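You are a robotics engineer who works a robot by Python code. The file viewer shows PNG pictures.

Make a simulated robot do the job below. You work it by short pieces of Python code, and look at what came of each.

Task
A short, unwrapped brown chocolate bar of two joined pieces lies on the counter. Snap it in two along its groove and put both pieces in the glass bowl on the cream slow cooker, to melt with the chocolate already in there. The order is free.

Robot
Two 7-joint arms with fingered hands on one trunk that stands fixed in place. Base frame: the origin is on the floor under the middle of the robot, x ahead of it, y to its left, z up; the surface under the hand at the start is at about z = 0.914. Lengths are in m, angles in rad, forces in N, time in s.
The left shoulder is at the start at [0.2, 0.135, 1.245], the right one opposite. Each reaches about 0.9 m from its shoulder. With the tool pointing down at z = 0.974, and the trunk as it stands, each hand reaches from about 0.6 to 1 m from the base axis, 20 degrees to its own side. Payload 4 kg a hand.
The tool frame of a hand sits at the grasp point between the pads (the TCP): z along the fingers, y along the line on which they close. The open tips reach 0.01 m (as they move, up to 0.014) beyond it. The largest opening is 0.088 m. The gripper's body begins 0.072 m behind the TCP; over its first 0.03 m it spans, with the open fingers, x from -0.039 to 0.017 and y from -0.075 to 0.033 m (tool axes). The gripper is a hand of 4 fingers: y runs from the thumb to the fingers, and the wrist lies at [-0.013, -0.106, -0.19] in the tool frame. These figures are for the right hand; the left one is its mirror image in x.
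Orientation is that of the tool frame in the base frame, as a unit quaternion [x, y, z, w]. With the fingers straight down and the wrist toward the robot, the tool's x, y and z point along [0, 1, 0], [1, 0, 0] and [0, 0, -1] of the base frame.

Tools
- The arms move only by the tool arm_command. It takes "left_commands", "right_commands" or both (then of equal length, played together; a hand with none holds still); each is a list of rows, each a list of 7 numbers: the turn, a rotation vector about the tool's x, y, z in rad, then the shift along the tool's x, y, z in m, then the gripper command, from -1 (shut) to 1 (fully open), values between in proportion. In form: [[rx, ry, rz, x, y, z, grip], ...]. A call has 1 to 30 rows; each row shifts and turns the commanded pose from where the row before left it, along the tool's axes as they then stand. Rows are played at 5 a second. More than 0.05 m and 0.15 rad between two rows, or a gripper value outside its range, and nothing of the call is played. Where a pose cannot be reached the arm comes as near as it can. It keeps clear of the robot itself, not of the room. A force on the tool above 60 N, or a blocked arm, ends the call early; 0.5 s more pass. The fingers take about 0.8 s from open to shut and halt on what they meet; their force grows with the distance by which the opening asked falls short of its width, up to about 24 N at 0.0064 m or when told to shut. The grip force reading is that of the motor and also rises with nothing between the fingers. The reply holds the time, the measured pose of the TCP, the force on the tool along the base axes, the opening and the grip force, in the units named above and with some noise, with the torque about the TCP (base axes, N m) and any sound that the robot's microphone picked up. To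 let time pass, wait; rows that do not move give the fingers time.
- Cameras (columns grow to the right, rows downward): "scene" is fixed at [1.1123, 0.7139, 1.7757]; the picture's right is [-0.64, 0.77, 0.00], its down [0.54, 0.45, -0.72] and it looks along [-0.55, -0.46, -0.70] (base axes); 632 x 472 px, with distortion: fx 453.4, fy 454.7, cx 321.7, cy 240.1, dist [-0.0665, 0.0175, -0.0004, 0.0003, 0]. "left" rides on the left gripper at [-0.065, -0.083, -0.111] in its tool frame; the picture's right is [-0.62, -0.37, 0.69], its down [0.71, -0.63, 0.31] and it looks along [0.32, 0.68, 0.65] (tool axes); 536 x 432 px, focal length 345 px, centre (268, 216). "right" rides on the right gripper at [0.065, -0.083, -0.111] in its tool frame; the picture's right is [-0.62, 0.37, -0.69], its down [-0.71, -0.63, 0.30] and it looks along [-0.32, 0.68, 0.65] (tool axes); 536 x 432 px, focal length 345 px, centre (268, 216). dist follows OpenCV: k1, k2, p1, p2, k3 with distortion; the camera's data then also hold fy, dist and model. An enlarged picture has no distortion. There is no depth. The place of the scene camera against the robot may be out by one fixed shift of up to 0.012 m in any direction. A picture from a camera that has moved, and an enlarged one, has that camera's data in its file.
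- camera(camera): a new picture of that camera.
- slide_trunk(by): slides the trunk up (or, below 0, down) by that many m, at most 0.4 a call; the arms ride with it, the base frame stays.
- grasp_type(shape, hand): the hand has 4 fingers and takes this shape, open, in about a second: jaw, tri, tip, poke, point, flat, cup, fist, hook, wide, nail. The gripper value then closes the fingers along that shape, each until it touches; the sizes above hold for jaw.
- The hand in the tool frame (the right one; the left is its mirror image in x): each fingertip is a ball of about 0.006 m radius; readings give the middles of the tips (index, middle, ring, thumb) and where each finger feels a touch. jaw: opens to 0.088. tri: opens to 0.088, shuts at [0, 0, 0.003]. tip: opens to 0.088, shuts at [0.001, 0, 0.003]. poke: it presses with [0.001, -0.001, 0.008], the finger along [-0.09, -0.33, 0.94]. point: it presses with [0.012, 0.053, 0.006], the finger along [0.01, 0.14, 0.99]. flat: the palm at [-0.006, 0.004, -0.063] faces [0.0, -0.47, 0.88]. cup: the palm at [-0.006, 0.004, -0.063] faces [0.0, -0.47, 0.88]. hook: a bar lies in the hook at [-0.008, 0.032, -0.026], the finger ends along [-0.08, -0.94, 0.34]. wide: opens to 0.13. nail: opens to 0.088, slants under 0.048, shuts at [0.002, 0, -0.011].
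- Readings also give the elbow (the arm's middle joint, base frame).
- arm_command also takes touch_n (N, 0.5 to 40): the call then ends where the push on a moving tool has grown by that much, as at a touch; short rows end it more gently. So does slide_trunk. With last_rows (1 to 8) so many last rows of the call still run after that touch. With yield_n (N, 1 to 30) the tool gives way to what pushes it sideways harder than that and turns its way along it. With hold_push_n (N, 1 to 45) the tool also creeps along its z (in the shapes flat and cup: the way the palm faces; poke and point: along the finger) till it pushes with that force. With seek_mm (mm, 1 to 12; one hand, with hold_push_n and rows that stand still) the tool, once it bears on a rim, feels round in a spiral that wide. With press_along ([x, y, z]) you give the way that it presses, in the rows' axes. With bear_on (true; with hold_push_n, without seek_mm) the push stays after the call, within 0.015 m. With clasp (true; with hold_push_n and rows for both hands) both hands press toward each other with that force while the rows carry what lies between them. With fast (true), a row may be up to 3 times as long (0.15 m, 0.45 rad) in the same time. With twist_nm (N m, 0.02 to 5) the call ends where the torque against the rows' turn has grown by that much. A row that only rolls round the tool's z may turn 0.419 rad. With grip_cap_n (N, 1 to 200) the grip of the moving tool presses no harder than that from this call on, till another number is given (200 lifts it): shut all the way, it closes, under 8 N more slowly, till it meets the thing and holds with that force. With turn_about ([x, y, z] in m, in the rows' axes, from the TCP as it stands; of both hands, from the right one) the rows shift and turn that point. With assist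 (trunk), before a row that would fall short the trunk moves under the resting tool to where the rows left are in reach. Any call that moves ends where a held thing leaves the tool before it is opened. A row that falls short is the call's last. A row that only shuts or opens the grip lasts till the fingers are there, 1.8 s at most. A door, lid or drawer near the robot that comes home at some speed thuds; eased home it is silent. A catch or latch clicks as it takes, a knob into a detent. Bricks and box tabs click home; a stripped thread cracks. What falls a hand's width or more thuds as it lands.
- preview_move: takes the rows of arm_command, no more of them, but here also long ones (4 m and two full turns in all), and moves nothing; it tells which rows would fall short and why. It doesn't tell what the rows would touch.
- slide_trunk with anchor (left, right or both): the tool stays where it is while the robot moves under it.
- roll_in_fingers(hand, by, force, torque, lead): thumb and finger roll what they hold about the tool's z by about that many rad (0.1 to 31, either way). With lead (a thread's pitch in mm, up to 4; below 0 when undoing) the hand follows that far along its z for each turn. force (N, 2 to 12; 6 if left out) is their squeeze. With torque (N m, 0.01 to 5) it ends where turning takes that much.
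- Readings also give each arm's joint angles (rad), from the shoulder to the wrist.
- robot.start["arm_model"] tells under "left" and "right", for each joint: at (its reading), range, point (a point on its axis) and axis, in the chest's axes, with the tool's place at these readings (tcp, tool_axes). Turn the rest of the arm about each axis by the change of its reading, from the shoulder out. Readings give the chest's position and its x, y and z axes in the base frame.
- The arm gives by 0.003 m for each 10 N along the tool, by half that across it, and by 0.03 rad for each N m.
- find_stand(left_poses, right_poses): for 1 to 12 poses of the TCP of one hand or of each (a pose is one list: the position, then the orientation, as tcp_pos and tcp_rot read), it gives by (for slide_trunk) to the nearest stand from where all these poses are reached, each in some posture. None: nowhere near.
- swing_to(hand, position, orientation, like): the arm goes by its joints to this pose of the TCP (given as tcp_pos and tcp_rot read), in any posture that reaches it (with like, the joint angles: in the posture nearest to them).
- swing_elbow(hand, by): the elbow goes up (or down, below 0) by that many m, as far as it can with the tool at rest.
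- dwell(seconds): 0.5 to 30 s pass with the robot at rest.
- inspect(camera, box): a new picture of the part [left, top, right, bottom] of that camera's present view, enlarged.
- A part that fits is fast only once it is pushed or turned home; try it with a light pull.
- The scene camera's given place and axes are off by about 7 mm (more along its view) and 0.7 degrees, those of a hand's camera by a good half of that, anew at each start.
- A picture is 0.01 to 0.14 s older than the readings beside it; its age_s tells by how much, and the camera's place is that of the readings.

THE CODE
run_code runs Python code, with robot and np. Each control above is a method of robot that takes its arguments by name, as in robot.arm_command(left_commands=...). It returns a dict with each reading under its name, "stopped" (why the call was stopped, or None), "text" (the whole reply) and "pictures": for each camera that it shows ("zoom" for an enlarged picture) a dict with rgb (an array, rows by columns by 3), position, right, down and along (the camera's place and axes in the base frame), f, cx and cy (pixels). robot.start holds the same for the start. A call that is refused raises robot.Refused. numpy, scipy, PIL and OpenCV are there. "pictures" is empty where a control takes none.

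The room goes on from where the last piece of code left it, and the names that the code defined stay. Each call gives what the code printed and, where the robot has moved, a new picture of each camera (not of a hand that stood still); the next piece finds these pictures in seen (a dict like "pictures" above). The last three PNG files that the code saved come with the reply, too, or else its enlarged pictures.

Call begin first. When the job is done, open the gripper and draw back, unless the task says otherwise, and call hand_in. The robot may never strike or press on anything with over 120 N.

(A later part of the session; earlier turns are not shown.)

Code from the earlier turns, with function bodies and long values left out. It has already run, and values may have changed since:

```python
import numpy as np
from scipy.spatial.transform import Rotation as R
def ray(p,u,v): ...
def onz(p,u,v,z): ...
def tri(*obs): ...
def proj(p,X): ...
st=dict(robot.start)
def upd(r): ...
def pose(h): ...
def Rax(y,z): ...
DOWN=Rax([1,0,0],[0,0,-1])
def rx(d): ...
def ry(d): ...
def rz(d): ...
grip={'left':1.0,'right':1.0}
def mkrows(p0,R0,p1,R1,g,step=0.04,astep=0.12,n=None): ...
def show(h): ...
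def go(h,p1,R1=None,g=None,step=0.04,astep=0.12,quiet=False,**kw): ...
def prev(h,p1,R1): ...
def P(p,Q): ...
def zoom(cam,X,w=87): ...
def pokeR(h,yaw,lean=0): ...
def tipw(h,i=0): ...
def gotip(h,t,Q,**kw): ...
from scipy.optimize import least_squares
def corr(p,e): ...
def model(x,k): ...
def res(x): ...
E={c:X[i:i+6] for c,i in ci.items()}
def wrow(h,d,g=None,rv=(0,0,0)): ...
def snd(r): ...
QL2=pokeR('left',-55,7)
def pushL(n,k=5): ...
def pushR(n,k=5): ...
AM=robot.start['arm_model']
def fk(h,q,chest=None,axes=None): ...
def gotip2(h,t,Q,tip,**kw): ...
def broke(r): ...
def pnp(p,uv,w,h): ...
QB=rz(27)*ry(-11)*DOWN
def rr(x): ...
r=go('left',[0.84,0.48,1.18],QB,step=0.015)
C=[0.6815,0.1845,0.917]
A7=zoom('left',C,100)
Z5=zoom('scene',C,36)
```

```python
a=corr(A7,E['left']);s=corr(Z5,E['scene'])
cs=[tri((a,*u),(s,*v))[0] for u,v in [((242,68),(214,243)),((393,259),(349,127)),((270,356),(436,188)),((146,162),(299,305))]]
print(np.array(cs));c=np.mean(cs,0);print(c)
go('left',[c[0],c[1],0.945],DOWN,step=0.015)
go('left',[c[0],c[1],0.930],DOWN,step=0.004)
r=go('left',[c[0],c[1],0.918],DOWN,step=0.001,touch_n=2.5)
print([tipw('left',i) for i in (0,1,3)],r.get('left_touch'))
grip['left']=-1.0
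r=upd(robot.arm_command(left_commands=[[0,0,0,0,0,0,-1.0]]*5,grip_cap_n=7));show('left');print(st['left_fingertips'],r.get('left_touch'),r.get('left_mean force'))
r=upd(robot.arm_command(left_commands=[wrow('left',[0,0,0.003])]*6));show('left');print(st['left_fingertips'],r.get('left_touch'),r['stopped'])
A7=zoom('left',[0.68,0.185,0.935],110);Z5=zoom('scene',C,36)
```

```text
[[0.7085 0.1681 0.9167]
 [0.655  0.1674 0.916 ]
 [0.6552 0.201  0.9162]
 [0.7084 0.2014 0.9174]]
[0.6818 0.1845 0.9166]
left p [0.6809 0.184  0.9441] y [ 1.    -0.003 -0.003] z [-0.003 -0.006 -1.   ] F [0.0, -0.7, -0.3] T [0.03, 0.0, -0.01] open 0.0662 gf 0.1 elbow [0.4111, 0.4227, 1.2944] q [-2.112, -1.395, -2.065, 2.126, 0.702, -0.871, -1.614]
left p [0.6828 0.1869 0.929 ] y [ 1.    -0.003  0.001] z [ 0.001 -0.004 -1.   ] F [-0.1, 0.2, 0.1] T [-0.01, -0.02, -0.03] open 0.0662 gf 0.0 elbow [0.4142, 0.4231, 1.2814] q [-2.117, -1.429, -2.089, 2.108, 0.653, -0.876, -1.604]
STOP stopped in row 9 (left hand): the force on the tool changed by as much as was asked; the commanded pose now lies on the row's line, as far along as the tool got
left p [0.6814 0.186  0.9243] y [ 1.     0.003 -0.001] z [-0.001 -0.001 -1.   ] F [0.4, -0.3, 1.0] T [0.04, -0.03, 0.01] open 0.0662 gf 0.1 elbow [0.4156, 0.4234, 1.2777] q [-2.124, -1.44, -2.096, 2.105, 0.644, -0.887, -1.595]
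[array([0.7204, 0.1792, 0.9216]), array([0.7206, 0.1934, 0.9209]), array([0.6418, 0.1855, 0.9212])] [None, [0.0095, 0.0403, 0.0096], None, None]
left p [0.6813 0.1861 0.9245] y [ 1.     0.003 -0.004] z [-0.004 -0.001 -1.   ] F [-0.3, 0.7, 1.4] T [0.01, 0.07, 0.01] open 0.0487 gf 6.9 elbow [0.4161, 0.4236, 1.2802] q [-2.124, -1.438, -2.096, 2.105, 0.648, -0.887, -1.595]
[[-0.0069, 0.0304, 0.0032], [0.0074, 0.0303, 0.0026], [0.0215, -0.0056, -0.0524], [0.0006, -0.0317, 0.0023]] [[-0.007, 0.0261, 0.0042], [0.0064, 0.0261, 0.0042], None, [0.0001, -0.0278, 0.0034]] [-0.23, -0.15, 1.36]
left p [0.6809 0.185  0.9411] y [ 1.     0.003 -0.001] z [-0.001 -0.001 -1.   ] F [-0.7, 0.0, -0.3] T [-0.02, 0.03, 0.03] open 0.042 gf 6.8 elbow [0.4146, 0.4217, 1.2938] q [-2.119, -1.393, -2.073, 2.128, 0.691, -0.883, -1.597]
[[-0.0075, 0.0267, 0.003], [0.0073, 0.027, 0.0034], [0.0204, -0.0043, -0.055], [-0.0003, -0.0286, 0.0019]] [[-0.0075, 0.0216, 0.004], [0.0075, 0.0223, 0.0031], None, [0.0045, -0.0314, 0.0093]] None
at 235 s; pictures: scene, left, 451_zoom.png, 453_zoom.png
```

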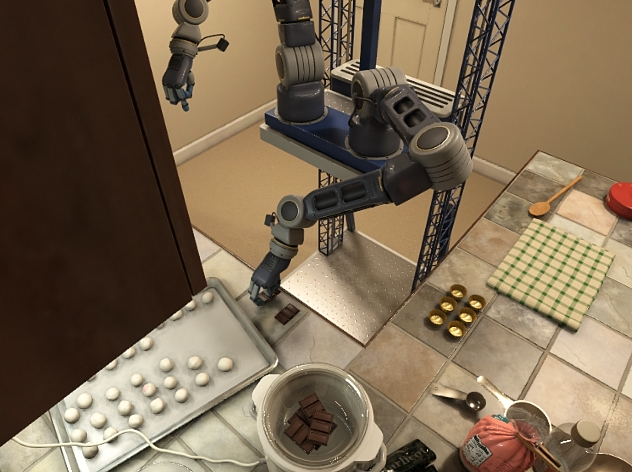

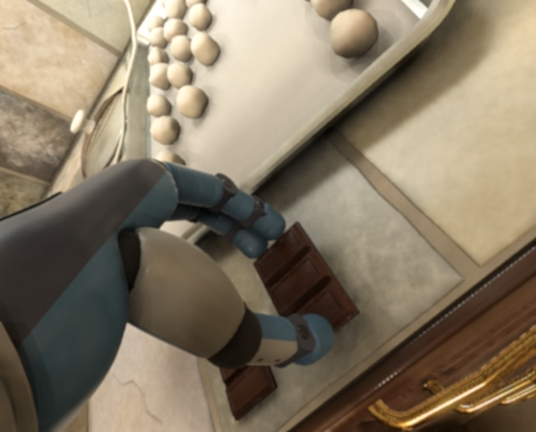

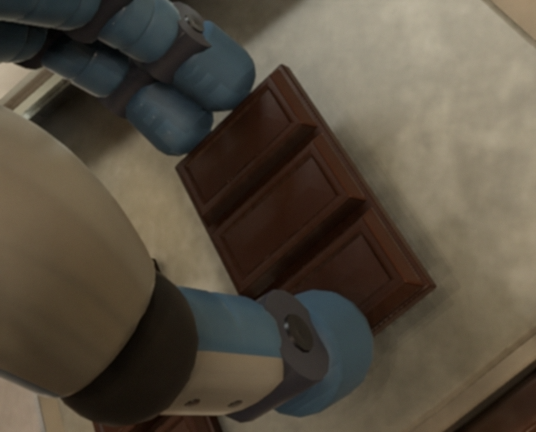

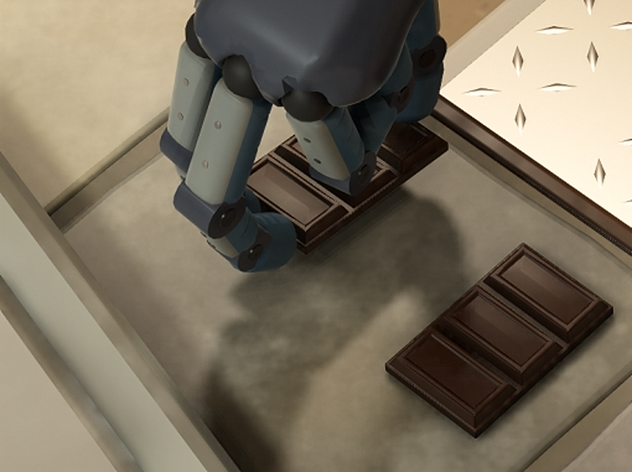

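```python
r=upd(robot.dwell(seconds=0.6));print(st['left_opening'],st['left_fingertips'],r.get('left_touch'),snd(r),r['stopped'])
A7=zoom('left',[0.68,0.185,0.935],110);Z5=zoom('scene',C,36)
```

```text
0.042 [[-0.0075, 0.0267, 0.003], [0.0073, 0.027, 0.0034], [0.0204, -0.0043, -0.055], [-0.0003, -0.0286, 0.0019]] [[-0.0067, 0.0219, 0.004], [0.0063, 0.0224, 0.0023], None, [0.0041, -0.0311, 0.0083]] [] None
at 236 s; pictures: scene, 457_zoom.png, 459_zoom.png
```

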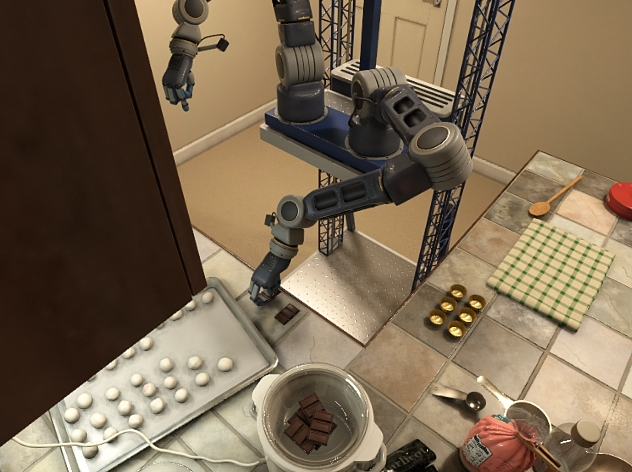

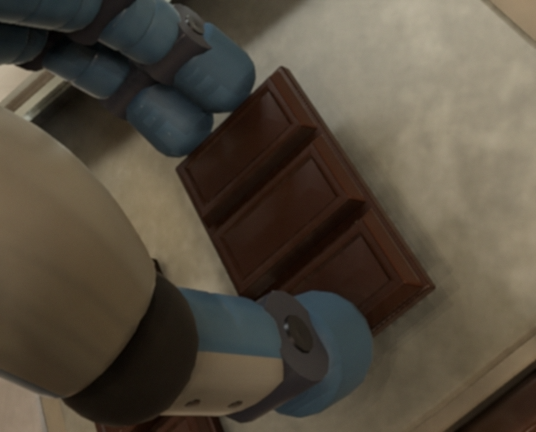

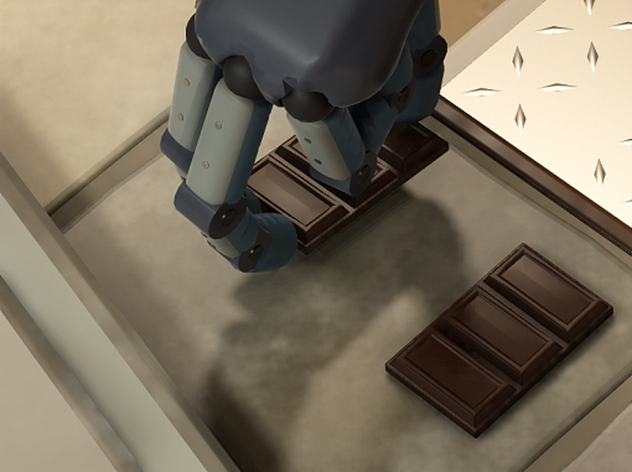

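```python
r=upd(robot.arm_command(left_commands=[wrow('left',[0,0,-0.0015])]*11,touch_n=2.5));show('left');print(r['stopped'])
grip['left']=0.55
r=upd(robot.arm_command(left_commands=[[0,0,0,0,0,0,0.55]]*4));print(st['left_opening'],snd(r))
r=upd(robot.arm_command(left_commands=[wrow('left',[0,0,0.006])]*2+[wrow('left',[0,0,0.02])]*2))
QN=rz(-90)*DOWN
prev('left',[0.6815,0.1845,0.985],QN)
A7=zoom('left',C,100);Z5=zoom('scene',C,36)
```

```text
left p [0.6812 0.185  0.928 ] y [ 1.     0.003 -0.004] z [-0.004 -0.001 -1.   ] F [0.2, -0.4, -0.7] T [0.02, -0.01, -0.01] open 0.0422 gf 7.2 elbow [0.4178, 0.4229, 1.2855] q [-2.126, -1.422, -2.096, 2.112, 0.654, -0.883, -1.588]
stopped in row 11 (left hand): the force on the tool changed by as much as was asked; the commanded pose now lies on the row's line, as far along as the tool got
0.0664 []
left hand would fall short: row 4, 5, 6, 7, 8 (row 4: joint 7 at its end (1 is at the shoulder); short by 0.0 m and 0.052 rad; another posture of the arm reaches the last pose; with assist the robot looks for a place from which the rows are in reach)
left fingertips at the last pose, as now bent (base frame): [[0.674, 0.146, 0.982], [0.688, 0.146, 0.982], [0.702, 0.191, 1.031], [0.682, 0.227, 0.984]]
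at 242 s; pictures: scene, left, 466_zoom.png, 468_zoom.png
```

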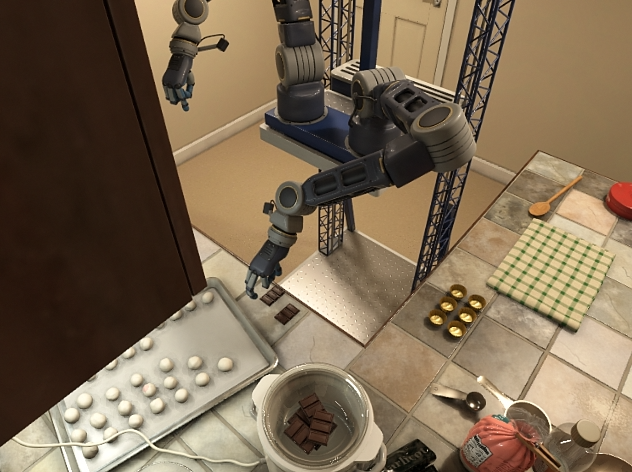

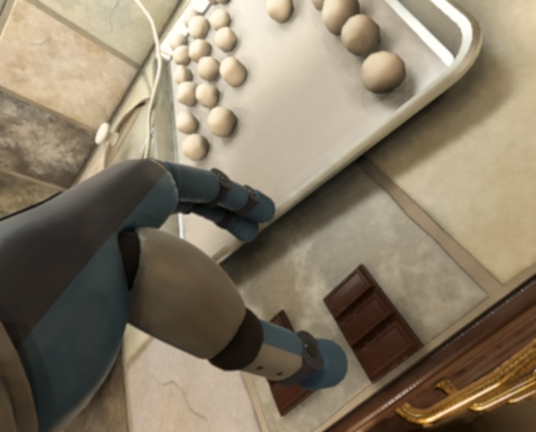

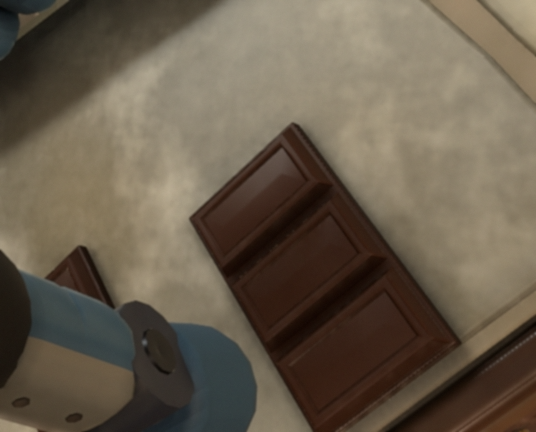

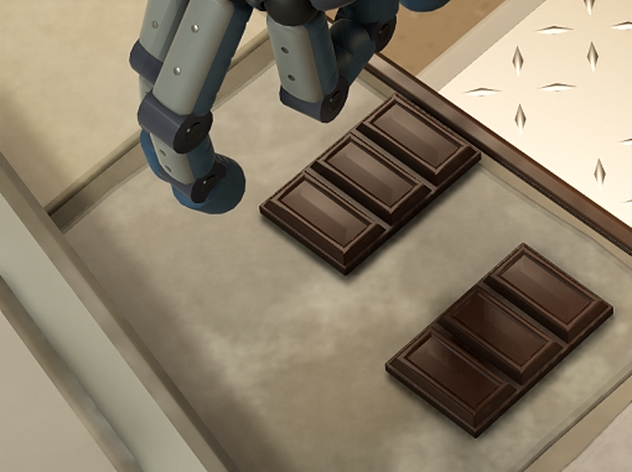

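```python
a=corr(A7,E['left']);s=corr(Z5,E['scene'])
cs=[tri((a,*u),(s,*v))[0] for u,v in [((295,122),(260,207)),((458,342),(393,94)),((190,218),(346,267))]]
cs.append(onz(s,480,153,0.9165));cs=np.array(cs);print(cs);c=cs.mean(0);print(c)
d=(cs[0]-cs[1]+cs[2]-cs[3]);yawP=np.degrees(np.arctan2(d[1],d[0]));print(yawP)
def ik(h,p,Q,q0,w=0.02,chest=None):
    lo,hi=np.array(AM[h]['range']).T
    def f(q):
        pp,M,_=fk(h,q,chest);return np.r_[(pp-p)*10,(R.from_matrix(M)*Q.inv()).as_rotvec(),w*(q-q0)]
    o=least_squares(f,np.clip(q0,lo+0.051,hi-0.051),bounds=(lo+0.05,hi-0.05));return o.x,np.linalg.norm(o.fun[:6]),fk(h,o.x,chest)[2][3]
for yw in (-90,90):
    Q=rz(yw)*DOWN
    for q0 in (st['left_joint angles'],[-1.9,-1.25,-2.29,1.59,0.38,0.82,-2.0],[-1.5,-1.0,-1.8,1.7,-0.5,0.8,-1.4],[-0.726,-0.646,-1.405,1.96,-0.258,0.808,-0.674]):
        print(yw,ik('left',np.array([c[0],c[1],0.93]),Q,np.array(q0)))
prev('left',[c[0],c[1],0.985],rz(90)*DOWN)
show('left')
```

```text
[[0.6908 0.1677 0.915 ]
 [0.6374 0.1675 0.9145]
 [0.6906 0.2011 0.916 ]
 [0.6387 0.2019 0.9165]]
[0.6644 0.1845 0.9155]
-0.3279580372994084
-90 (array([-2.1142, -1.4161, -2.1076,  1.7255, -0.7028,  0.6917, -1.4586]), np.float64(0.0879237265773987), array([0.4143, 0.4265, 1.2858]))
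-90 (array([-2.1142, -1.4161, -2.1076,  1.7253, -0.7024,  0.6921, -1.4592]), np.float64(0.08792550630067932), array([0.4143, 0.4265, 1.2858]))
-90 (array([-2.1142, -1.4161, -2.107 ,  1.7259, -0.7052,  0.692 , -1.4562]), np.float64(0.08791363738149117), array([0.4143, 0.4265, 1.2858]))
-90 (array([-2.1142, -1.4161, -2.1068,  1.7261, -0.7063,  0.6919, -1.4549]), np.float64(0.08791511378879274), array([0.4143, 0.4265, 1.2858]))
90 (array([-2.1142, -1.4161, -1.9972,  2.1153,  1.1322, -1.2109, -0.4312]), np.float64(0.5659444868424479), array([0.4156, 0.425 , 1.2894]))
90 (array([-2.1142, -1.4161, -1.9973,  2.1151,  1.1323, -1.2105, -0.4315]), np.float64(0.565945066961814), array([0.4156, 0.425 , 1.2894]))
90 (array([-2.1142, -1.4161, -1.9975,  2.1155,  1.1316, -1.2106, -0.4308]), np.float64(0.565944800217014), array([0.4156, 0.425 , 1.2893]))
90 (array([-0.8268,  1.3536, -0.9704,  1.8411,  0.7128,  0.539 ,  1.251 ]), np.float64(0.001456366011470531), array([ 0.4653, -0.1061,  1.306 ]))
left hand would fall short: row 3, 4, 5, 6, 7, 8 (row 3: joint 1, 2 at its end (1 is at the shoulder); short by 0.002 m and 0.105 rad; another posture of the arm reaches the last pose; with assist the robot looks for a place from which the rows are in reach)
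left fingertips at the last pose, as now bent (base frame): [[0.671, 0.226, 0.983], [0.657, 0.226, 0.982], [0.643, 0.179, 1.031], [0.663, 0.145, 0.983]]
left p [0.6819 0.1832 0.9793] y [ 1.     0.003 -0.001] z [-0.001 -0.001 -1.   ] F [-0.2, 0.2, -0.1] T [0.02, 0.04, 0.03] open 0.0678 gf 0.1 elbow [0.4117, 0.4185, 1.331] q [-2.114, -1.29, -2.03, 2.161, 0.789, -0.86, -1.604]
at 242 s; pictures: scene
```

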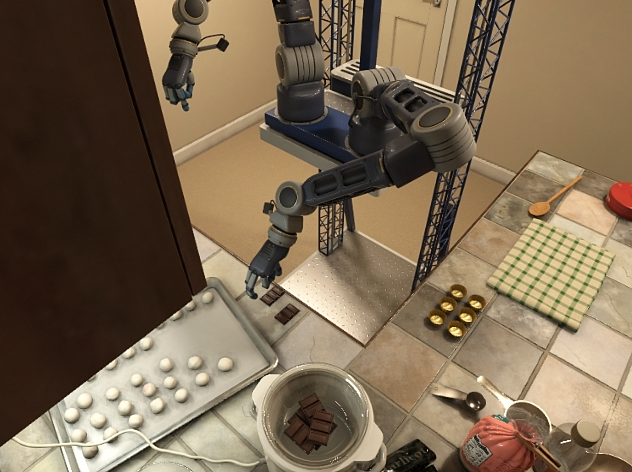

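```python
go('left',[0.675,0.20,1.01],DOWN,step=0.02)
r=upd(robot.slide_trunk(by=-0.07,anchor='left'));show('left');print(st['chest position'],r['stopped'])
QN=rz(-90)*DOWN
print(ik('left',np.array([c[0],c[1],0.915]),QN,np.array([-2.0,-1.2,-2.1,1.7,-0.7,0.7,-1.45])))
prev('left',[c[0],c[1],0.995],QN)
def prevpath(h,wps):
    p0,R0=pose(h);rows=[]
    for p1,R1 in wps:
        rows+=mkrows(p0,R0,np.array(p1),R1,grip[h],0.05,0.15);p0,R0=np.array(p1),R1
    print(len(rows),robot.preview_move(**{h+'_commands':rows})['text'])
prevpath('left',[([0.68,0.29,1.01],QL2),([c[0],c[1],0.995],QN),([c[0],c[1],0.915],QN)])
```

```text
left p [0.6755 0.1995 1.0101] y [ 1.     0.003 -0.001] z [-0.001 -0.001 -1.   ] F [-1.0, 0.3, 0.2] T [0.07, 0.0, 0.03] open 0.0678 gf 0.1 elbow [0.389, 0.4209, 1.3646] q [-2.049, -1.208, -1.986, 2.19, 0.88, -0.813, -1.656]
left p [0.6754 0.1998 1.0102] y [ 1.     0.003 -0.001] z [-0.001 -0.001 -1.   ] F [-0.1, 0.1, 0.0] T [0.03, -0.02, 0.0] open 0.0678 gf 0.1 elbow [0.3632, 0.4073, 1.3554] q [-2.002, -1.038, -1.881, 2.199, 1.115, -0.75, -1.754]
[0.2014, -0.0005, 1.1812] None
(array([-2.1142, -1.3809, -1.9933,  1.6906, -0.7064,  0.8755, -1.3784]), np.float64(0.00038214779249746815), array([0.4136, 0.4221, 1.2349]))
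left hand would fall short: row 4, 5, 6, 7, 8 (row 4: joint 2, 7 at its end (1 is at the shoulder); short by 0.001 m and 0.105 rad; another posture of the arm reaches the last pose; with assist the robot looks for a place from which the rows are in reach)
left fingertips at the last pose, as now bent (base frame): [[0.657, 0.145, 0.991], [0.671, 0.145, 0.991], [0.685, 0.191, 1.041], [0.665, 0.226, 0.993]]
16 every row is in reach
left fingertips at the last pose, as now bent (base frame): [[0.657, 0.146, 0.911], [0.671, 0.146, 0.911], [0.685, 0.191, 0.961], [0.665, 0.227, 0.913]]
at 244 s; pictures: scene, right, left
```

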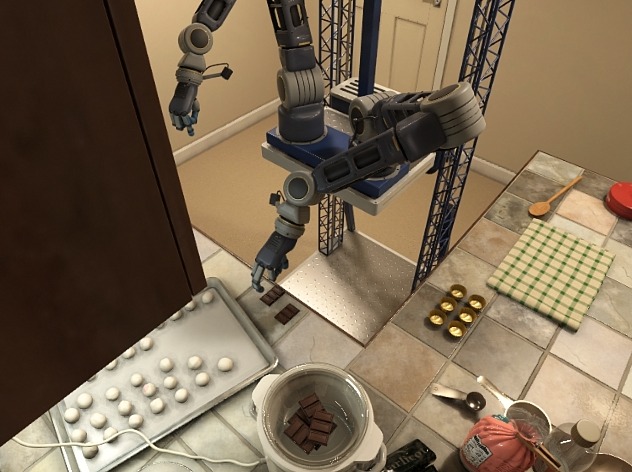

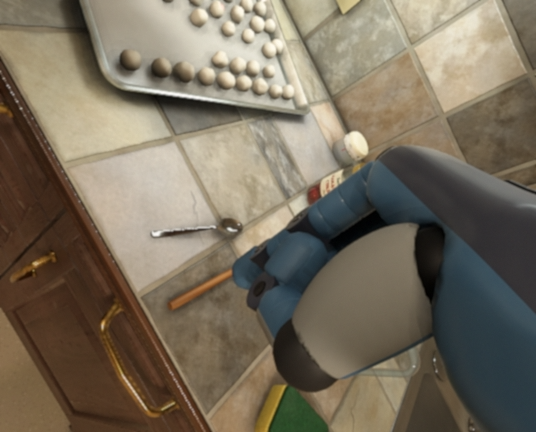

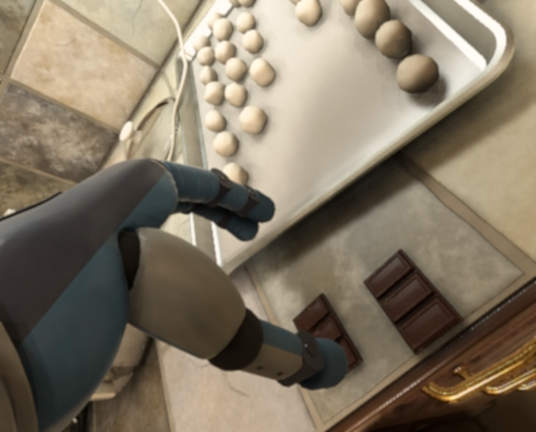

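```python
go('left',[0.68,0.29,1.01],QL2,step=0.02,astep=0.1)
go('left',[c[0],c[1],0.995],QN,step=0.02,astep=0.1)
r=upd(robot.grasp_type(shape='nail',hand='left'))
grip['left']=0.02
r=upd(robot.arm_command(left_commands=[[0,0,0,0,0,0,0.02]]*6));print(r['text'][:700])
go('left',[c[0],c[1],0.95],QN,step=0.015)
print(st['left_fingertips'],tipw('left',0),tipw('left',3))
C=[c[0],c[1],0.925]
A7=zoom('left',C,150);Z5=zoom('scene',C,36)
```

```text
left p [0.6789 0.2897 1.0101] y [ 0.529 -0.727  0.438] z [ 0.179 -0.409 -0.895] F [1.3, -0.3, 0.0] T [0.05, -0.03, 0.02] open 0.0678 gf 0.2 elbow [0.3359, 0.4394, 1.3209] q [-1.904, -1.105, -2.281, 1.674, 0.48, 0.813, -1.986]
left p [0.662  0.1857 0.9965] y [-0.008 -1.    -0.006] z [ 0.002  0.006 -1.   ] F [0.2, 0.1, -0.1] T [0.0, -0.02, -0.01] open 0.0678 gf 0.1 elbow [0.4049, 0.3918, 1.3331] q [-2.145, -1.087, -2.073, 1.726, -0.344, 0.887, -1.546]
time_s: 252.6
left_tcp_pos: [0.6621, 0.1859, 0.9966]
left_tcp_rot: [1.0, -0.003, 0.0, -0.002]
left_force: [-0.8, -0.2, -0.4]
left_mean force: [-0.15, 0.01, 0.01]
left_ft_torque: [0.0, 0.0, -0.02]
left_opening: 0.0445
left_gripper_force: 0.0
left_shape: nail
left_fingertips: [[-0.0001, 0.0292, -0.0115], [0.0069, -0.0025, -0.0386], [0.0206, -0.0059, -0.0465], [-0.0012, -0.0294, -0.011]]
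left_joint angles: [-2.145, -1.087, -2.075, 1.724, -0.342, 0.887, -1.546]
left_elbow: [0.4049, 0.3918, 1.3331]
right_tcp_pos: [0.5619, -0.1814, 1.1765]
right_tcp_rot: [0.572, 0.82, -0.002, -0.002]
right_force: [0.2, 0.2, 0.1]
right_mean force: [0.17, 0.02, -0.03]
right_ft_torque: [-0.02, 0.01, 0.0]
right_openin
left p [0.6662 0.1843 0.9477] y [ 0.004 -1.     0.004] z [ 0.004 -0.004 -1.   ] F [-1.1, 0.9, -0.5] T [-0.07, -0.01, 0.0] open 0.0445 gf 0.0 elbow [0.4179, 0.4056, 1.2906] q [-2.155, -1.208, -2.089, 1.714, -0.459, 0.827, -1.51]
[[-0.0001, 0.0292, -0.0115], [0.0069, -0.0025, -0.0386], [0.0206, -0.0059, -0.0465], [-0.0012, -0.0294, -0.011]] [0.6662 0.1551 0.9593] [0.6648 0.2137 0.9586]
at 254 s; pictures: scene, left, 483_zoom.png, 485_zoom.png
```

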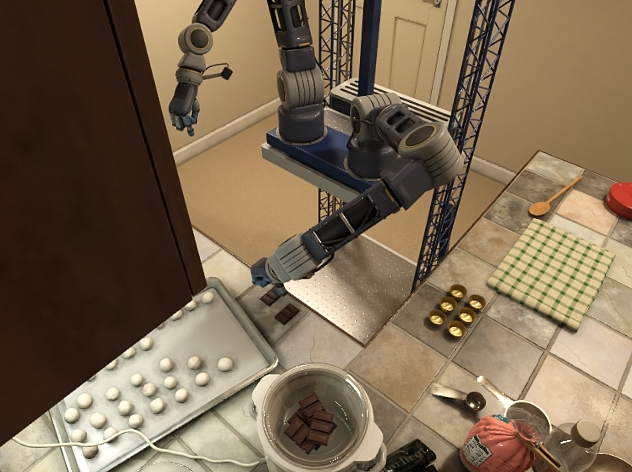

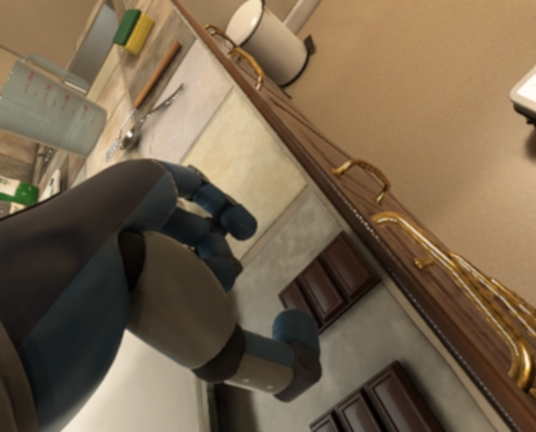

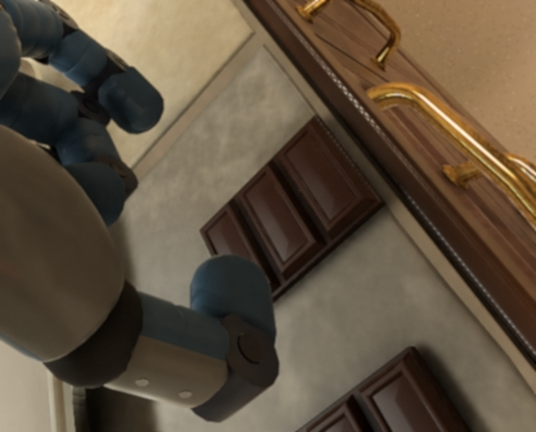

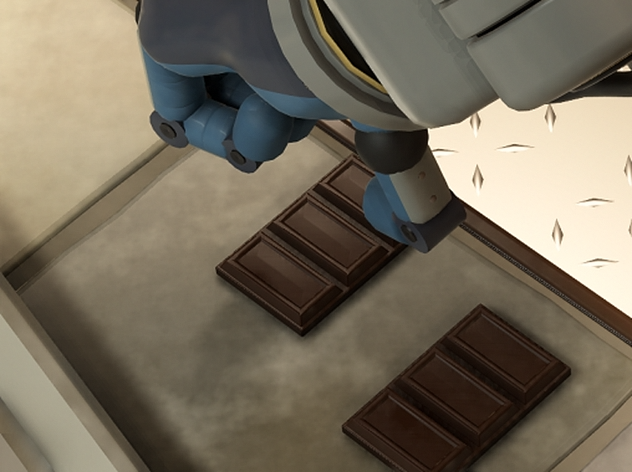

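```python
go('left',[c[0],c[1],0.920],QN,step=0.006)
r=go('left',[c[0],c[1],0.906],QN,step=0.001,touch_n=2.5)
print(tipw('left',0),tipw('left',3),r.get('left_touch'))
A7=zoom('left',C,150)
r=upd(robot.arm_command(left_commands=[[0,0,0,0,0,0,0.02]]*3,hold_push_n=3));show('left');print(tipw('left',0),tipw('left',3),r.get('left_touch'))
grip['left']=-1.0
r=upd(robot.arm_command(left_commands=[[0,0,0,0,0,0,-1.0]]*5,hold_push_n=3,grip_cap_n=5));show('left');print(tipw('left',0),tipw('left',3),r.get('left_touch'),st['left_fingertips'])
r=upd(robot.arm_command(left_commands=[wrow('left',[0,0,0.006])]*3+[wrow('left',[0,0,0])]*2));show('left');print(st['left_fingertips'],r.get('left_touch'),r['stopped'])
A8=zoom('left',[c[0],c[1],0.94],150);Z5=zoom('scene',C,36)
```

```text
left p [0.6652 0.1841 0.9209] y [ 0.002 -1.    -0.006] z [-0.002  0.006 -1.   ] F [0.3, -1.3, -0.4] T [0.02, -0.02, -0.01] open 0.0445 gf 0.0 elbow [0.4204, 0.4049, 1.2707] q [-2.164, -1.264, -2.103, 1.702, -0.517, 0.81, -1.496]
STOP stopped in row 14 (left hand): the force on the tool changed by as much as was asked; the commanded pose now lies on the row's line, as far along as the tool got
left p [0.664  0.1843 0.9099] y [-0.004 -1.     0.002] z [ 0.004 -0.002 -1.   ] F [0.0, -0.2, 1.2] T [0.01, 0.01, -0.01] open 0.0444 gf 0.0 elbow [0.4244, 0.4099, 1.2592] q [-2.162, -1.29, -2.112, 1.698, -0.532, 0.801, -1.51]
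[0.6637 0.1551 0.9215] [0.6641 0.2136 0.9208] None
left p [0.6641 0.1852 0.9106] y [-0.004 -1.     0.002] z [ 0.004 -0.002 -1.   ] F [-0.3, -1.0, 2.1] T [-0.01, 0.04, 0.02] open 0.0445 gf 0.3 elbow [0.4199, 0.4095, 1.2627] q [-2.162, -1.292, -2.112, 1.696, -0.532, 0.803, -1.511]
[0.6638 0.156  0.9222] [0.6642 0.2145 0.9215] [[-0.0026, 0.0273, -0.0042], None, None, [0.0024, -0.0246, -0.0039]]
left p [0.6646 0.1851 0.9092] y [-0.004 -1.     0.002] z [ 0.002 -0.002 -1.   ] F [-0.4, 0.1, 2.6] T [0.01, 0.01, 0.0] open 0.0293 gf 5.1 elbow [0.4212, 0.4089, 1.2582] q [-2.162, -1.293, -2.112, 1.696, -0.532, 0.803, -1.511]
[0.6634 0.1651 0.9202] [0.6632 0.207  0.9202] [[-0.0022, 0.0161, -0.0086], None, None, [0.0004, -0.0183, -0.0104]] [[-0.0011, 0.02, -0.011], [0.0069, -0.0031, -0.0449], [0.0205, -0.0055, -0.0496], [-0.0015, -0.0219, -0.011]]
left p [0.6644 0.1837 0.9271] y [-0.004 -1.     0.002] z [ 0.002 -0.002 -1.   ] F [0.4, -0.4, -0.4] T [-0.03, -0.01, 0.06] open 0.0285 gf 5.2 elbow [0.4168, 0.409, 1.2712] q [-2.15, -1.264, -2.087, 1.709, -0.52, 0.822, -1.497]
[[-0.0011, 0.02, -0.011], [0.0062, -0.0023, -0.0482], [0.0218, -0.0036, -0.0535], [-0.0015, -0.0219, -0.011]] [[-0.0007, 0.0158, -0.0086], None, None, [-0.0005, -0.0176, -0.0096]] None
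at 262 s; pictures: scene, left, 490_zoom.png, 495_zoom.png, 497_zoom.png
```

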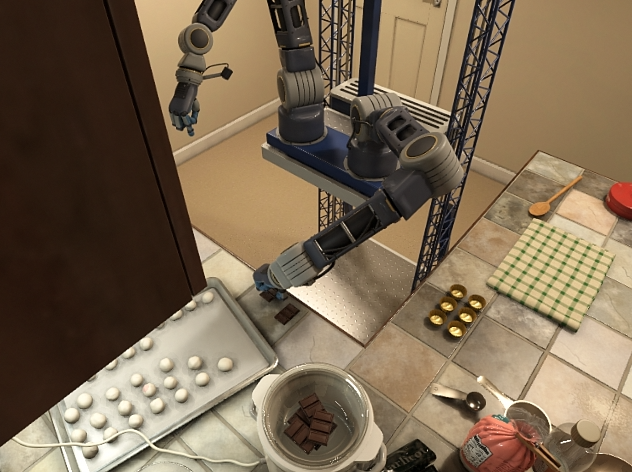

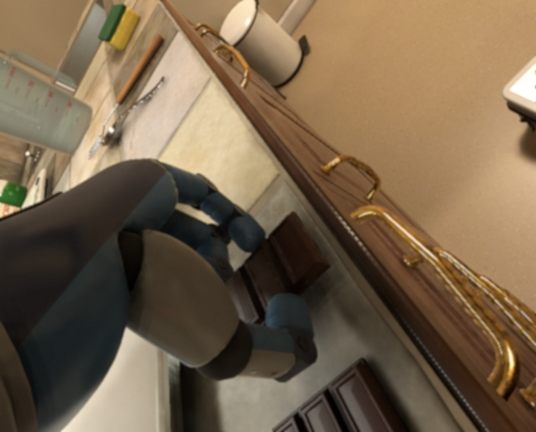

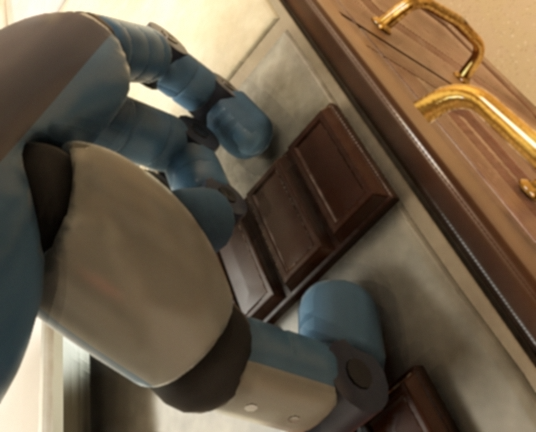

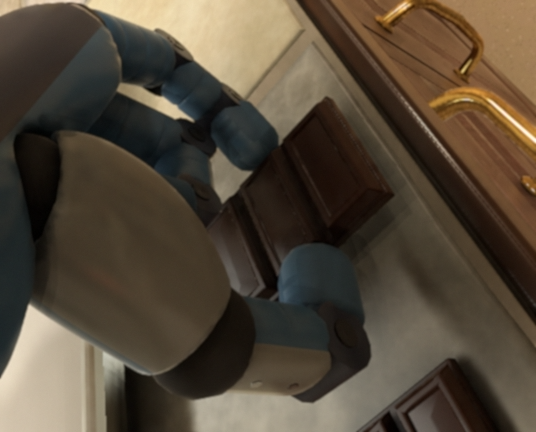

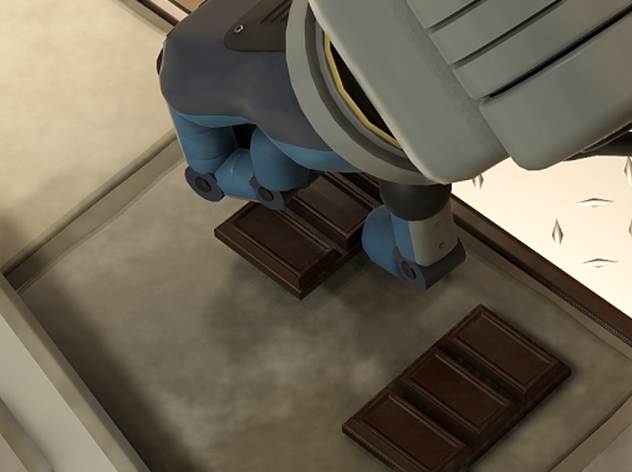

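```python
go('left',[0.685,0.186,0.935],QN,step=0.005)
for i in range(2):
    r=upd(robot.dwell(seconds=2));print(st['left_opening'],st['left_fingertips'][0],st['left_fingertips'][3],r.get('left_touch'))
W=[([0.695,0.25,0.98],rz(-70)*ry(-5)*DOWN),([0.70,0.31,1.0],rz(-30)*ry(-12)*DOWN),([0.71,0.34,1.03],rz(0)*ry(-12)*DOWN),([0.74,0.38,1.14],rz(15)*ry(-14)*DOWN),([0.878,0.50,1.14],rz(27)*ry(-13)*DOWN),([0.882,0.498,1.06],rz(27)*ry(-13)*DOWN)]
prevpath('left',W)
A8=zoom('left',[0.685,0.186,0.94],150);Z5=zoom('scene',C,36)
```

```text
left p [0.6854 0.1871 0.9337] y [ 0.004 -1.     0.002] z [ 0.    -0.002 -1.   ] F [-0.4, -0.2, 0.2] T [0.01, 0.01, -0.01] open 0.0285 gf 5.0 elbow [0.4238, 0.4096, 1.2532] q [-2.159, -1.325, -2.009, 1.621, -0.602, 0.908, -1.431]
0.0285 [-0.0011, 0.02, -0.011] [-0.0015, -0.0219, -0.011] [[-0.0009, 0.0153, -0.0084], None, None, [0.0, -0.018, -0.009]]
0.0285 [-0.0011, 0.02, -0.011] [-0.0015, -0.0219, -0.011] [[-0.001, 0.0154, -0.0094], None, None, [0.0004, -0.0181, -0.0095]]
21 left hand would fall short: row 15 (row 15: joint 1, 3 at its end (1 is at the shoulder); short by 0.014 m and 0.035 rad; another posture of the arm reaches the last pose; with assist the robot looks for a place from which the rows are in reach)
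left fingertips at the last pose, as now bent (base frame): [[0.898, 0.504, 1.076], [0.868, 0.498, 1.108], [0.859, 0.509, 1.113], [0.861, 0.486, 1.067]]
at 268 s; pictures: scene, left, 504_zoom.png, 506_zoom.png
```

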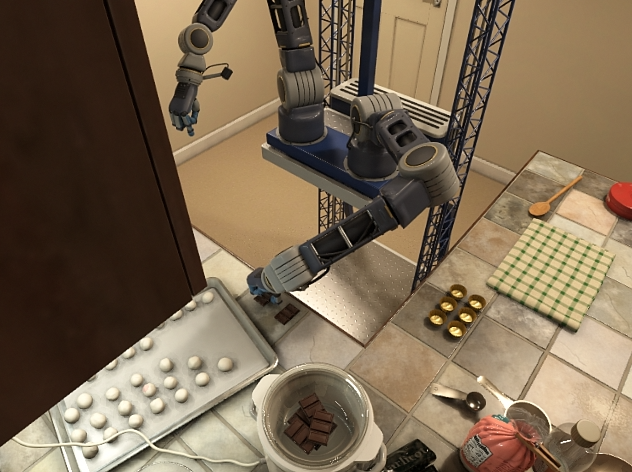

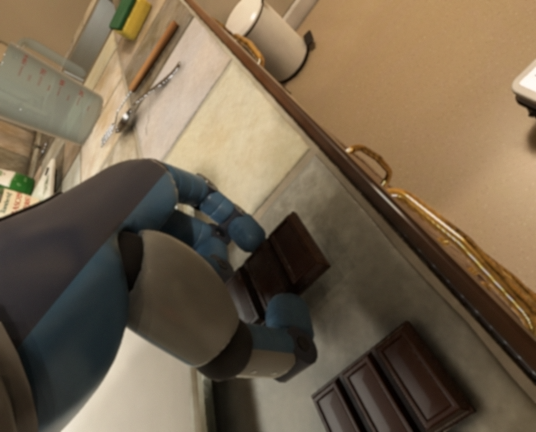

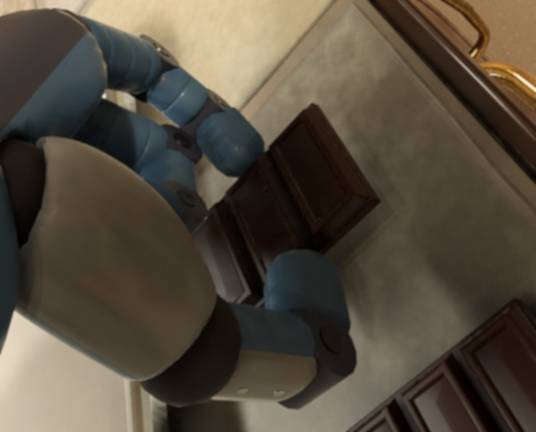

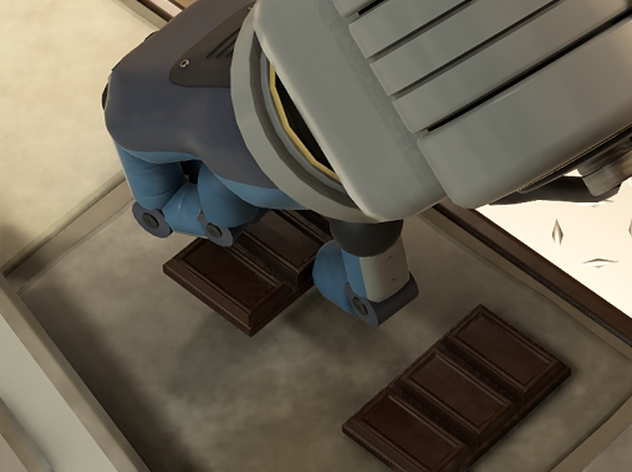

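```python
def held(r): 
    t=r.get('left_touch');ok=(not r['stopped']) and t and t[0] and t[3] and st['left_opening']>0.026
    print('   held',bool(ok),t,snd(r));return ok
for p1,Q1 in [([0.69,0.21,0.96],QN),([0.695,0.26,0.965],rz(-70)*ry(-5)*DOWN),([0.70,0.31,0.975],rz(-30)*ry(-12)*DOWN),([0.705,0.33,0.99],rz(0)*ry(-12)*DOWN)]:
    r=go('left',p1,Q1,step=0.01,astep=0.05)
    if not held(r): break
prevpath('left',W[3:])
```

```text
left p [0.6888 0.2092 0.9617] y [-0.004 -1.    -0.004] z [-0.006  0.004 -1.   ] F [0.4, 0.3, 0.5] T [-0.01, -0.01, 0.02] open 0.0285 gf 5.2 elbow [0.4164, 0.4125, 1.2624] q [-2.133, -1.297, -1.974, 1.574, -0.576, 1.0, -1.457]
   held True [[-0.0008, 0.0155, -0.009], None, None, [0.0004, -0.0177, -0.009]] []
left p [0.6954 0.2617 0.9641] y [ 0.34  -0.936  0.09 ] z [ 0.035 -0.083 -0.996] F [-0.5, -0.5, -1.0] T [0.02, 0.0, 0.0] open 0.0282 gf 4.8 elbow [0.3673, 0.4444, 1.2577] q [-1.972, -1.309, -1.969, 1.611, -0.52, 0.826, -1.333]
   held True [[-0.001, 0.016, -0.0095], None, None, [-0.0007, -0.0178, -0.0085]] []
left p [0.6989 0.311  0.976 ] y [ 0.847 -0.489  0.208] z [ 0.178 -0.109 -0.978] F [0.4, 0.8, 0.8] T [0.01, 0.02, -0.02] open 0.0279 gf 5.8 elbow [0.3159, 0.452, 1.312] q [-1.824, -1.147, -2.1, 1.881, -0.438, 0.182, -0.929]
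   held True [[0.0025, 0.0154, -0.0054], None, None, [0.0003, -0.0167, -0.0079]] []
left p [0.7058 0.3282 0.9902] y [0.978 0.002 0.21 ] z [ 0.21   0.007 -0.978] F [-0.3, 0.5, -1.0] T [0.0, 0.0, -0.01] open 0.0279 gf 5.2 elbow [0.3546, 0.3837, 1.3935] q [-2.03, -0.862, -2.379, 2.058, 0.024, -0.323, -0.787]
   held True [[0.0015, 0.0156, -0.0062], None, None, [0.0002, -0.0169, -0.0075]] []
10 every row is in reach
left fingertips at the last pose, as now bent (base frame): [[0.899, 0.504, 1.073], [0.868, 0.499, 1.105], [0.859, 0.51, 1.11], [0.862, 0.486, 1.064]]
at 277 s; pictures: scene, left
```

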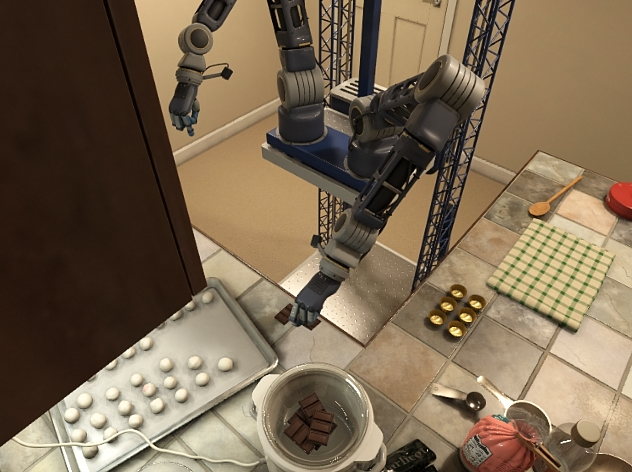

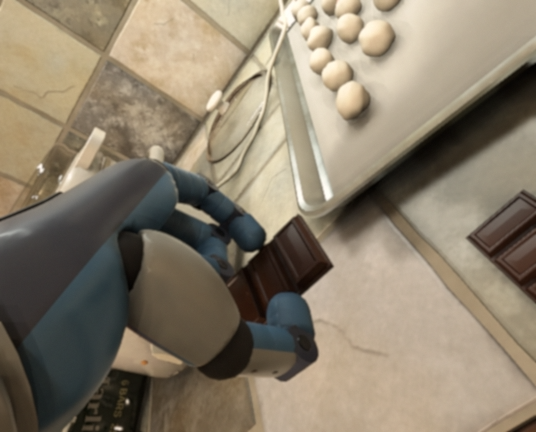

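```python
p,Q=pose('left')
A8=zoom('left',p+Q.apply([0,0,-0.008]),90)
for i in range(3):
    r=upd(robot.dwell(seconds=1.5));print(st['left_opening'],st['left_fingertips'][0],st['left_fingertips'][3],r.get('left_touch'))
A9=zoom('left',p+Q.apply([0,0,-0.008]),90);Z5=zoom('scene',p,36)
```

```text
0.0279 [-0.002, 0.0198, -0.0098] [-0.0005, -0.022, -0.0111] [[0.0018, 0.0165, -0.0057], None, None, [-0.0001, -0.0165, -0.0072]]
0.0279 [-0.002, 0.0198, -0.0098] [-0.0005, -0.022, -0.0111] [[0.002, 0.0165, -0.0058], None, None, [-0.0005, -0.0171, -0.0068]]
0.0279 [-0.002, 0.0198, -0.0098] [-0.0005, -0.022, -0.0111] [[0.0029, 0.0153, -0.0056], None, None, [0.0005, -0.0166, -0.0075]]
at 282 s; pictures: scene, 515_zoom.png, 520_zoom.png, 522_zoom.png
```

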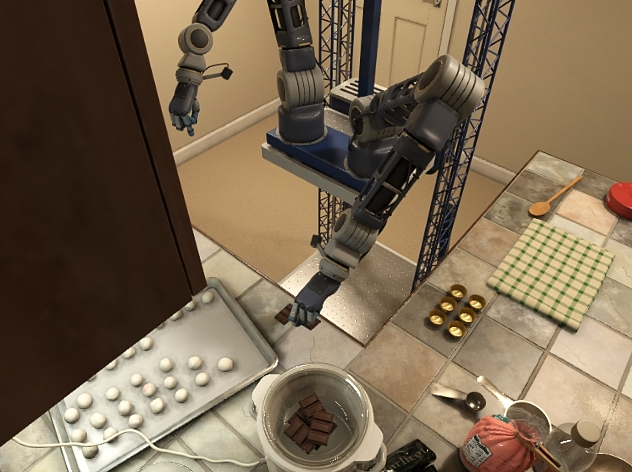

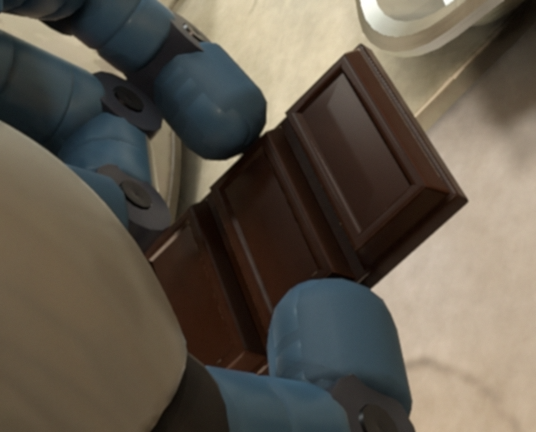

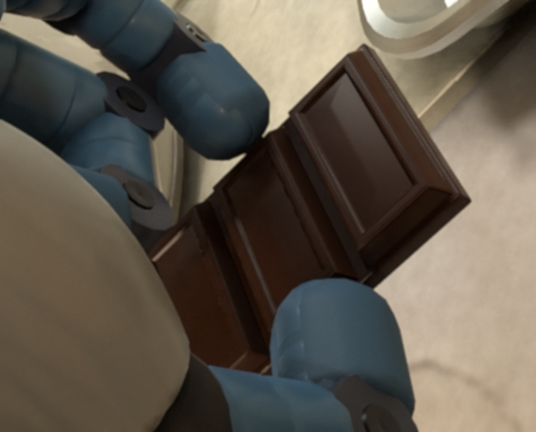

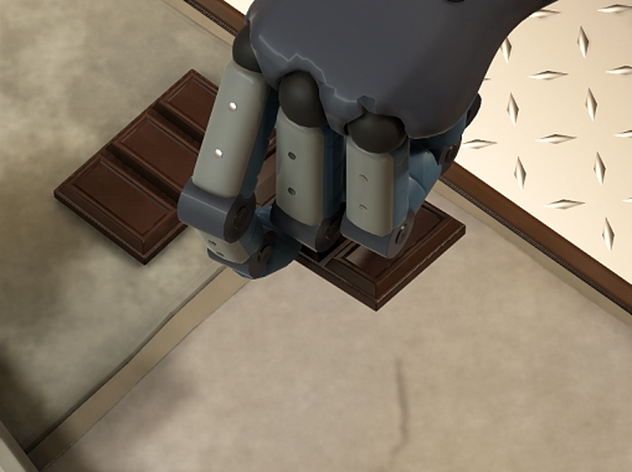

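```python
QB=rz(27)*ry(-12)*DOWN
for p1,Q1 in [([0.72,0.35,1.06],rz(6)*ry(-12)*DOWN),([0.75,0.39,1.125],rz(15)*ry(-12)*DOWN),([0.876,0.497,1.125],QB)]:
    r=go('left',p1,Q1,step=0.009,astep=0.04)
    if not held(r): break
prev('left',[0.882,0.497,1.058],QB)
A9=zoom('left',[0.88,0.51,1.06],180);Z7=zoom('scene',[0.88,0.495,1.11],100)
```

```text
left p [0.72   0.3507 1.0584] y [0.973 0.103 0.209] z [ 0.207  0.022 -0.978] F [0.2, 0.6, 0.2] T [0.05, -0.01, 0.0] open 0.0279 gf 5.6 elbow [0.3302, 0.3566, 1.4367] q [-2.004, -0.717, -2.327, 1.997, 0.414, -0.201, -1.007]
   held True [[0.0021, 0.0163, -0.0064], None, None, [0.0006, -0.0176, -0.0071]] []
left p [0.7496 0.3894 1.1238] y [0.946 0.253 0.205] z [ 0.2    0.045 -0.979] F [0.3, -0.1, -0.4] T [0.01, 0.0, -0.02] open 0.0279 gf 5.0 elbow [0.3038, 0.4241, 1.3708] q [-1.789, -0.988, -1.796, 1.805, 1.372, -0.62, -2.108]
   held True [[0.0021, 0.0155, -0.0063], None, None, [-0.0002, -0.0173, -0.0071]] []
left p [0.8776 0.4977 1.1273] y [0.872 0.443 0.207] z [ 0.181  0.101 -0.978] F [-0.6, 0.2, -0.7] T [-0.03, 0.01, -0.03] open 0.0279 gf 5.3 elbow [0.425, 0.4065, 1.2692] q [-2.159, -1.314, -1.695, 0.991, 1.377, -0.869, -2.505]
   held True [[0.0023, 0.0159, -0.0066], None, None, [0.0013, -0.0173, -0.0066]] []
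every row is in reach
left fingertips at the last pose, as now bent (base frame): [[0.897, 0.503, 1.073], [0.867, 0.498, 1.104], [0.858, 0.509, 1.11], [0.861, 0.485, 1.064]]
at 292 s; pictures: scene, left, 529_zoom.png, 531_zoom.png
```

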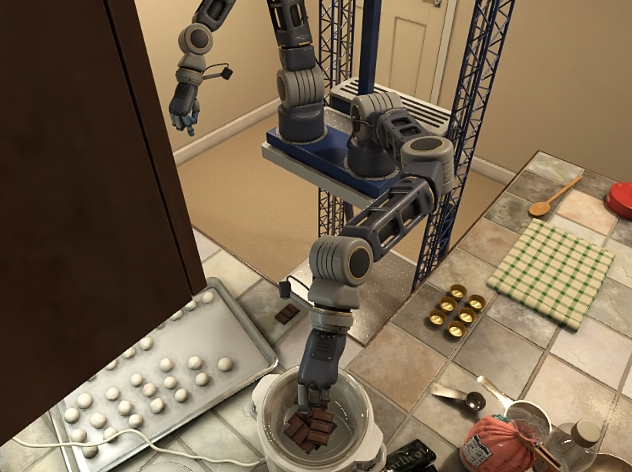

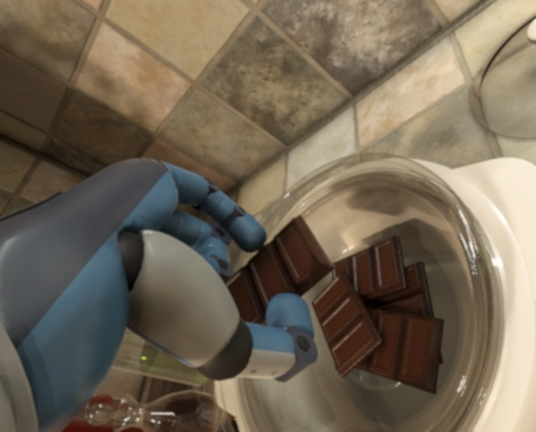

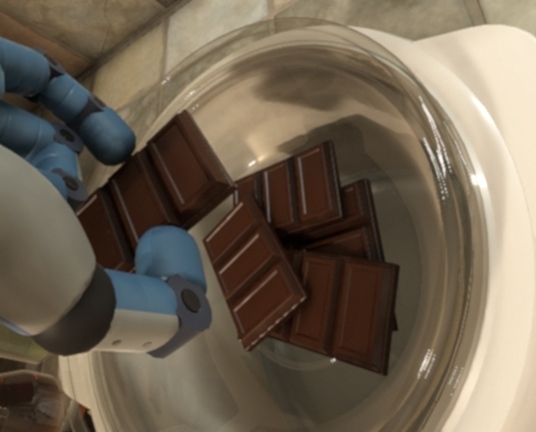

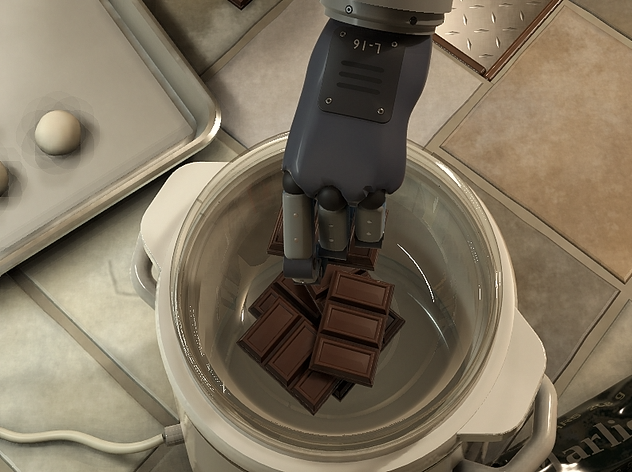

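```python
r=go('left',[0.884,0.490,1.122],QB,step=0.005);held(r)
p,Q=pose('left')
r=upd(robot.slide_trunk(by=float(1.062-p[2]),touch_n=3));show('left');print(r['stopped'],r.get('left_touch'),st['chest position'])
A9=zoom('left',[0.88,0.50,1.06],180);Z7=zoom('scene',[0.88,0.495,1.11],100)
```

```text
left p [0.8803 0.4944 1.1229] y [0.869 0.447 0.211] z [ 0.188  0.097 -0.977] F [0.8, 0.1, -0.6] T [0.03, 0.0, -0.03] open 0.0279 gf 4.7 elbow [0.427, 0.4087, 1.2556] q [-2.161, -1.361, -1.602, 0.988, 1.3, -0.916, -2.515]
   held True [[0.0027, 0.0153, -0.0063], None, None, [0.0008, -0.0174, -0.007]] []
left p [0.88   0.4941 1.0642] y [0.87  0.445 0.211] z [ 0.188  0.097 -0.977] F [-0.5, -1.2, 0.1] T [0.01, -0.02, 0.03] open 0.0279 gf 4.9 elbow [0.4267, 0.4063, 1.1922] q [-2.159, -1.36, -1.602, 0.993, 1.299, -0.916, -2.512]
None [[0.0021, 0.0162, -0.0068], None, None, [0.0004, -0.0175, -0.007]] [0.2008, 0.0011, 1.1187]
at 297 s; pictures: scene, right, left, 536_zoom.png, 538_zoom.png
```

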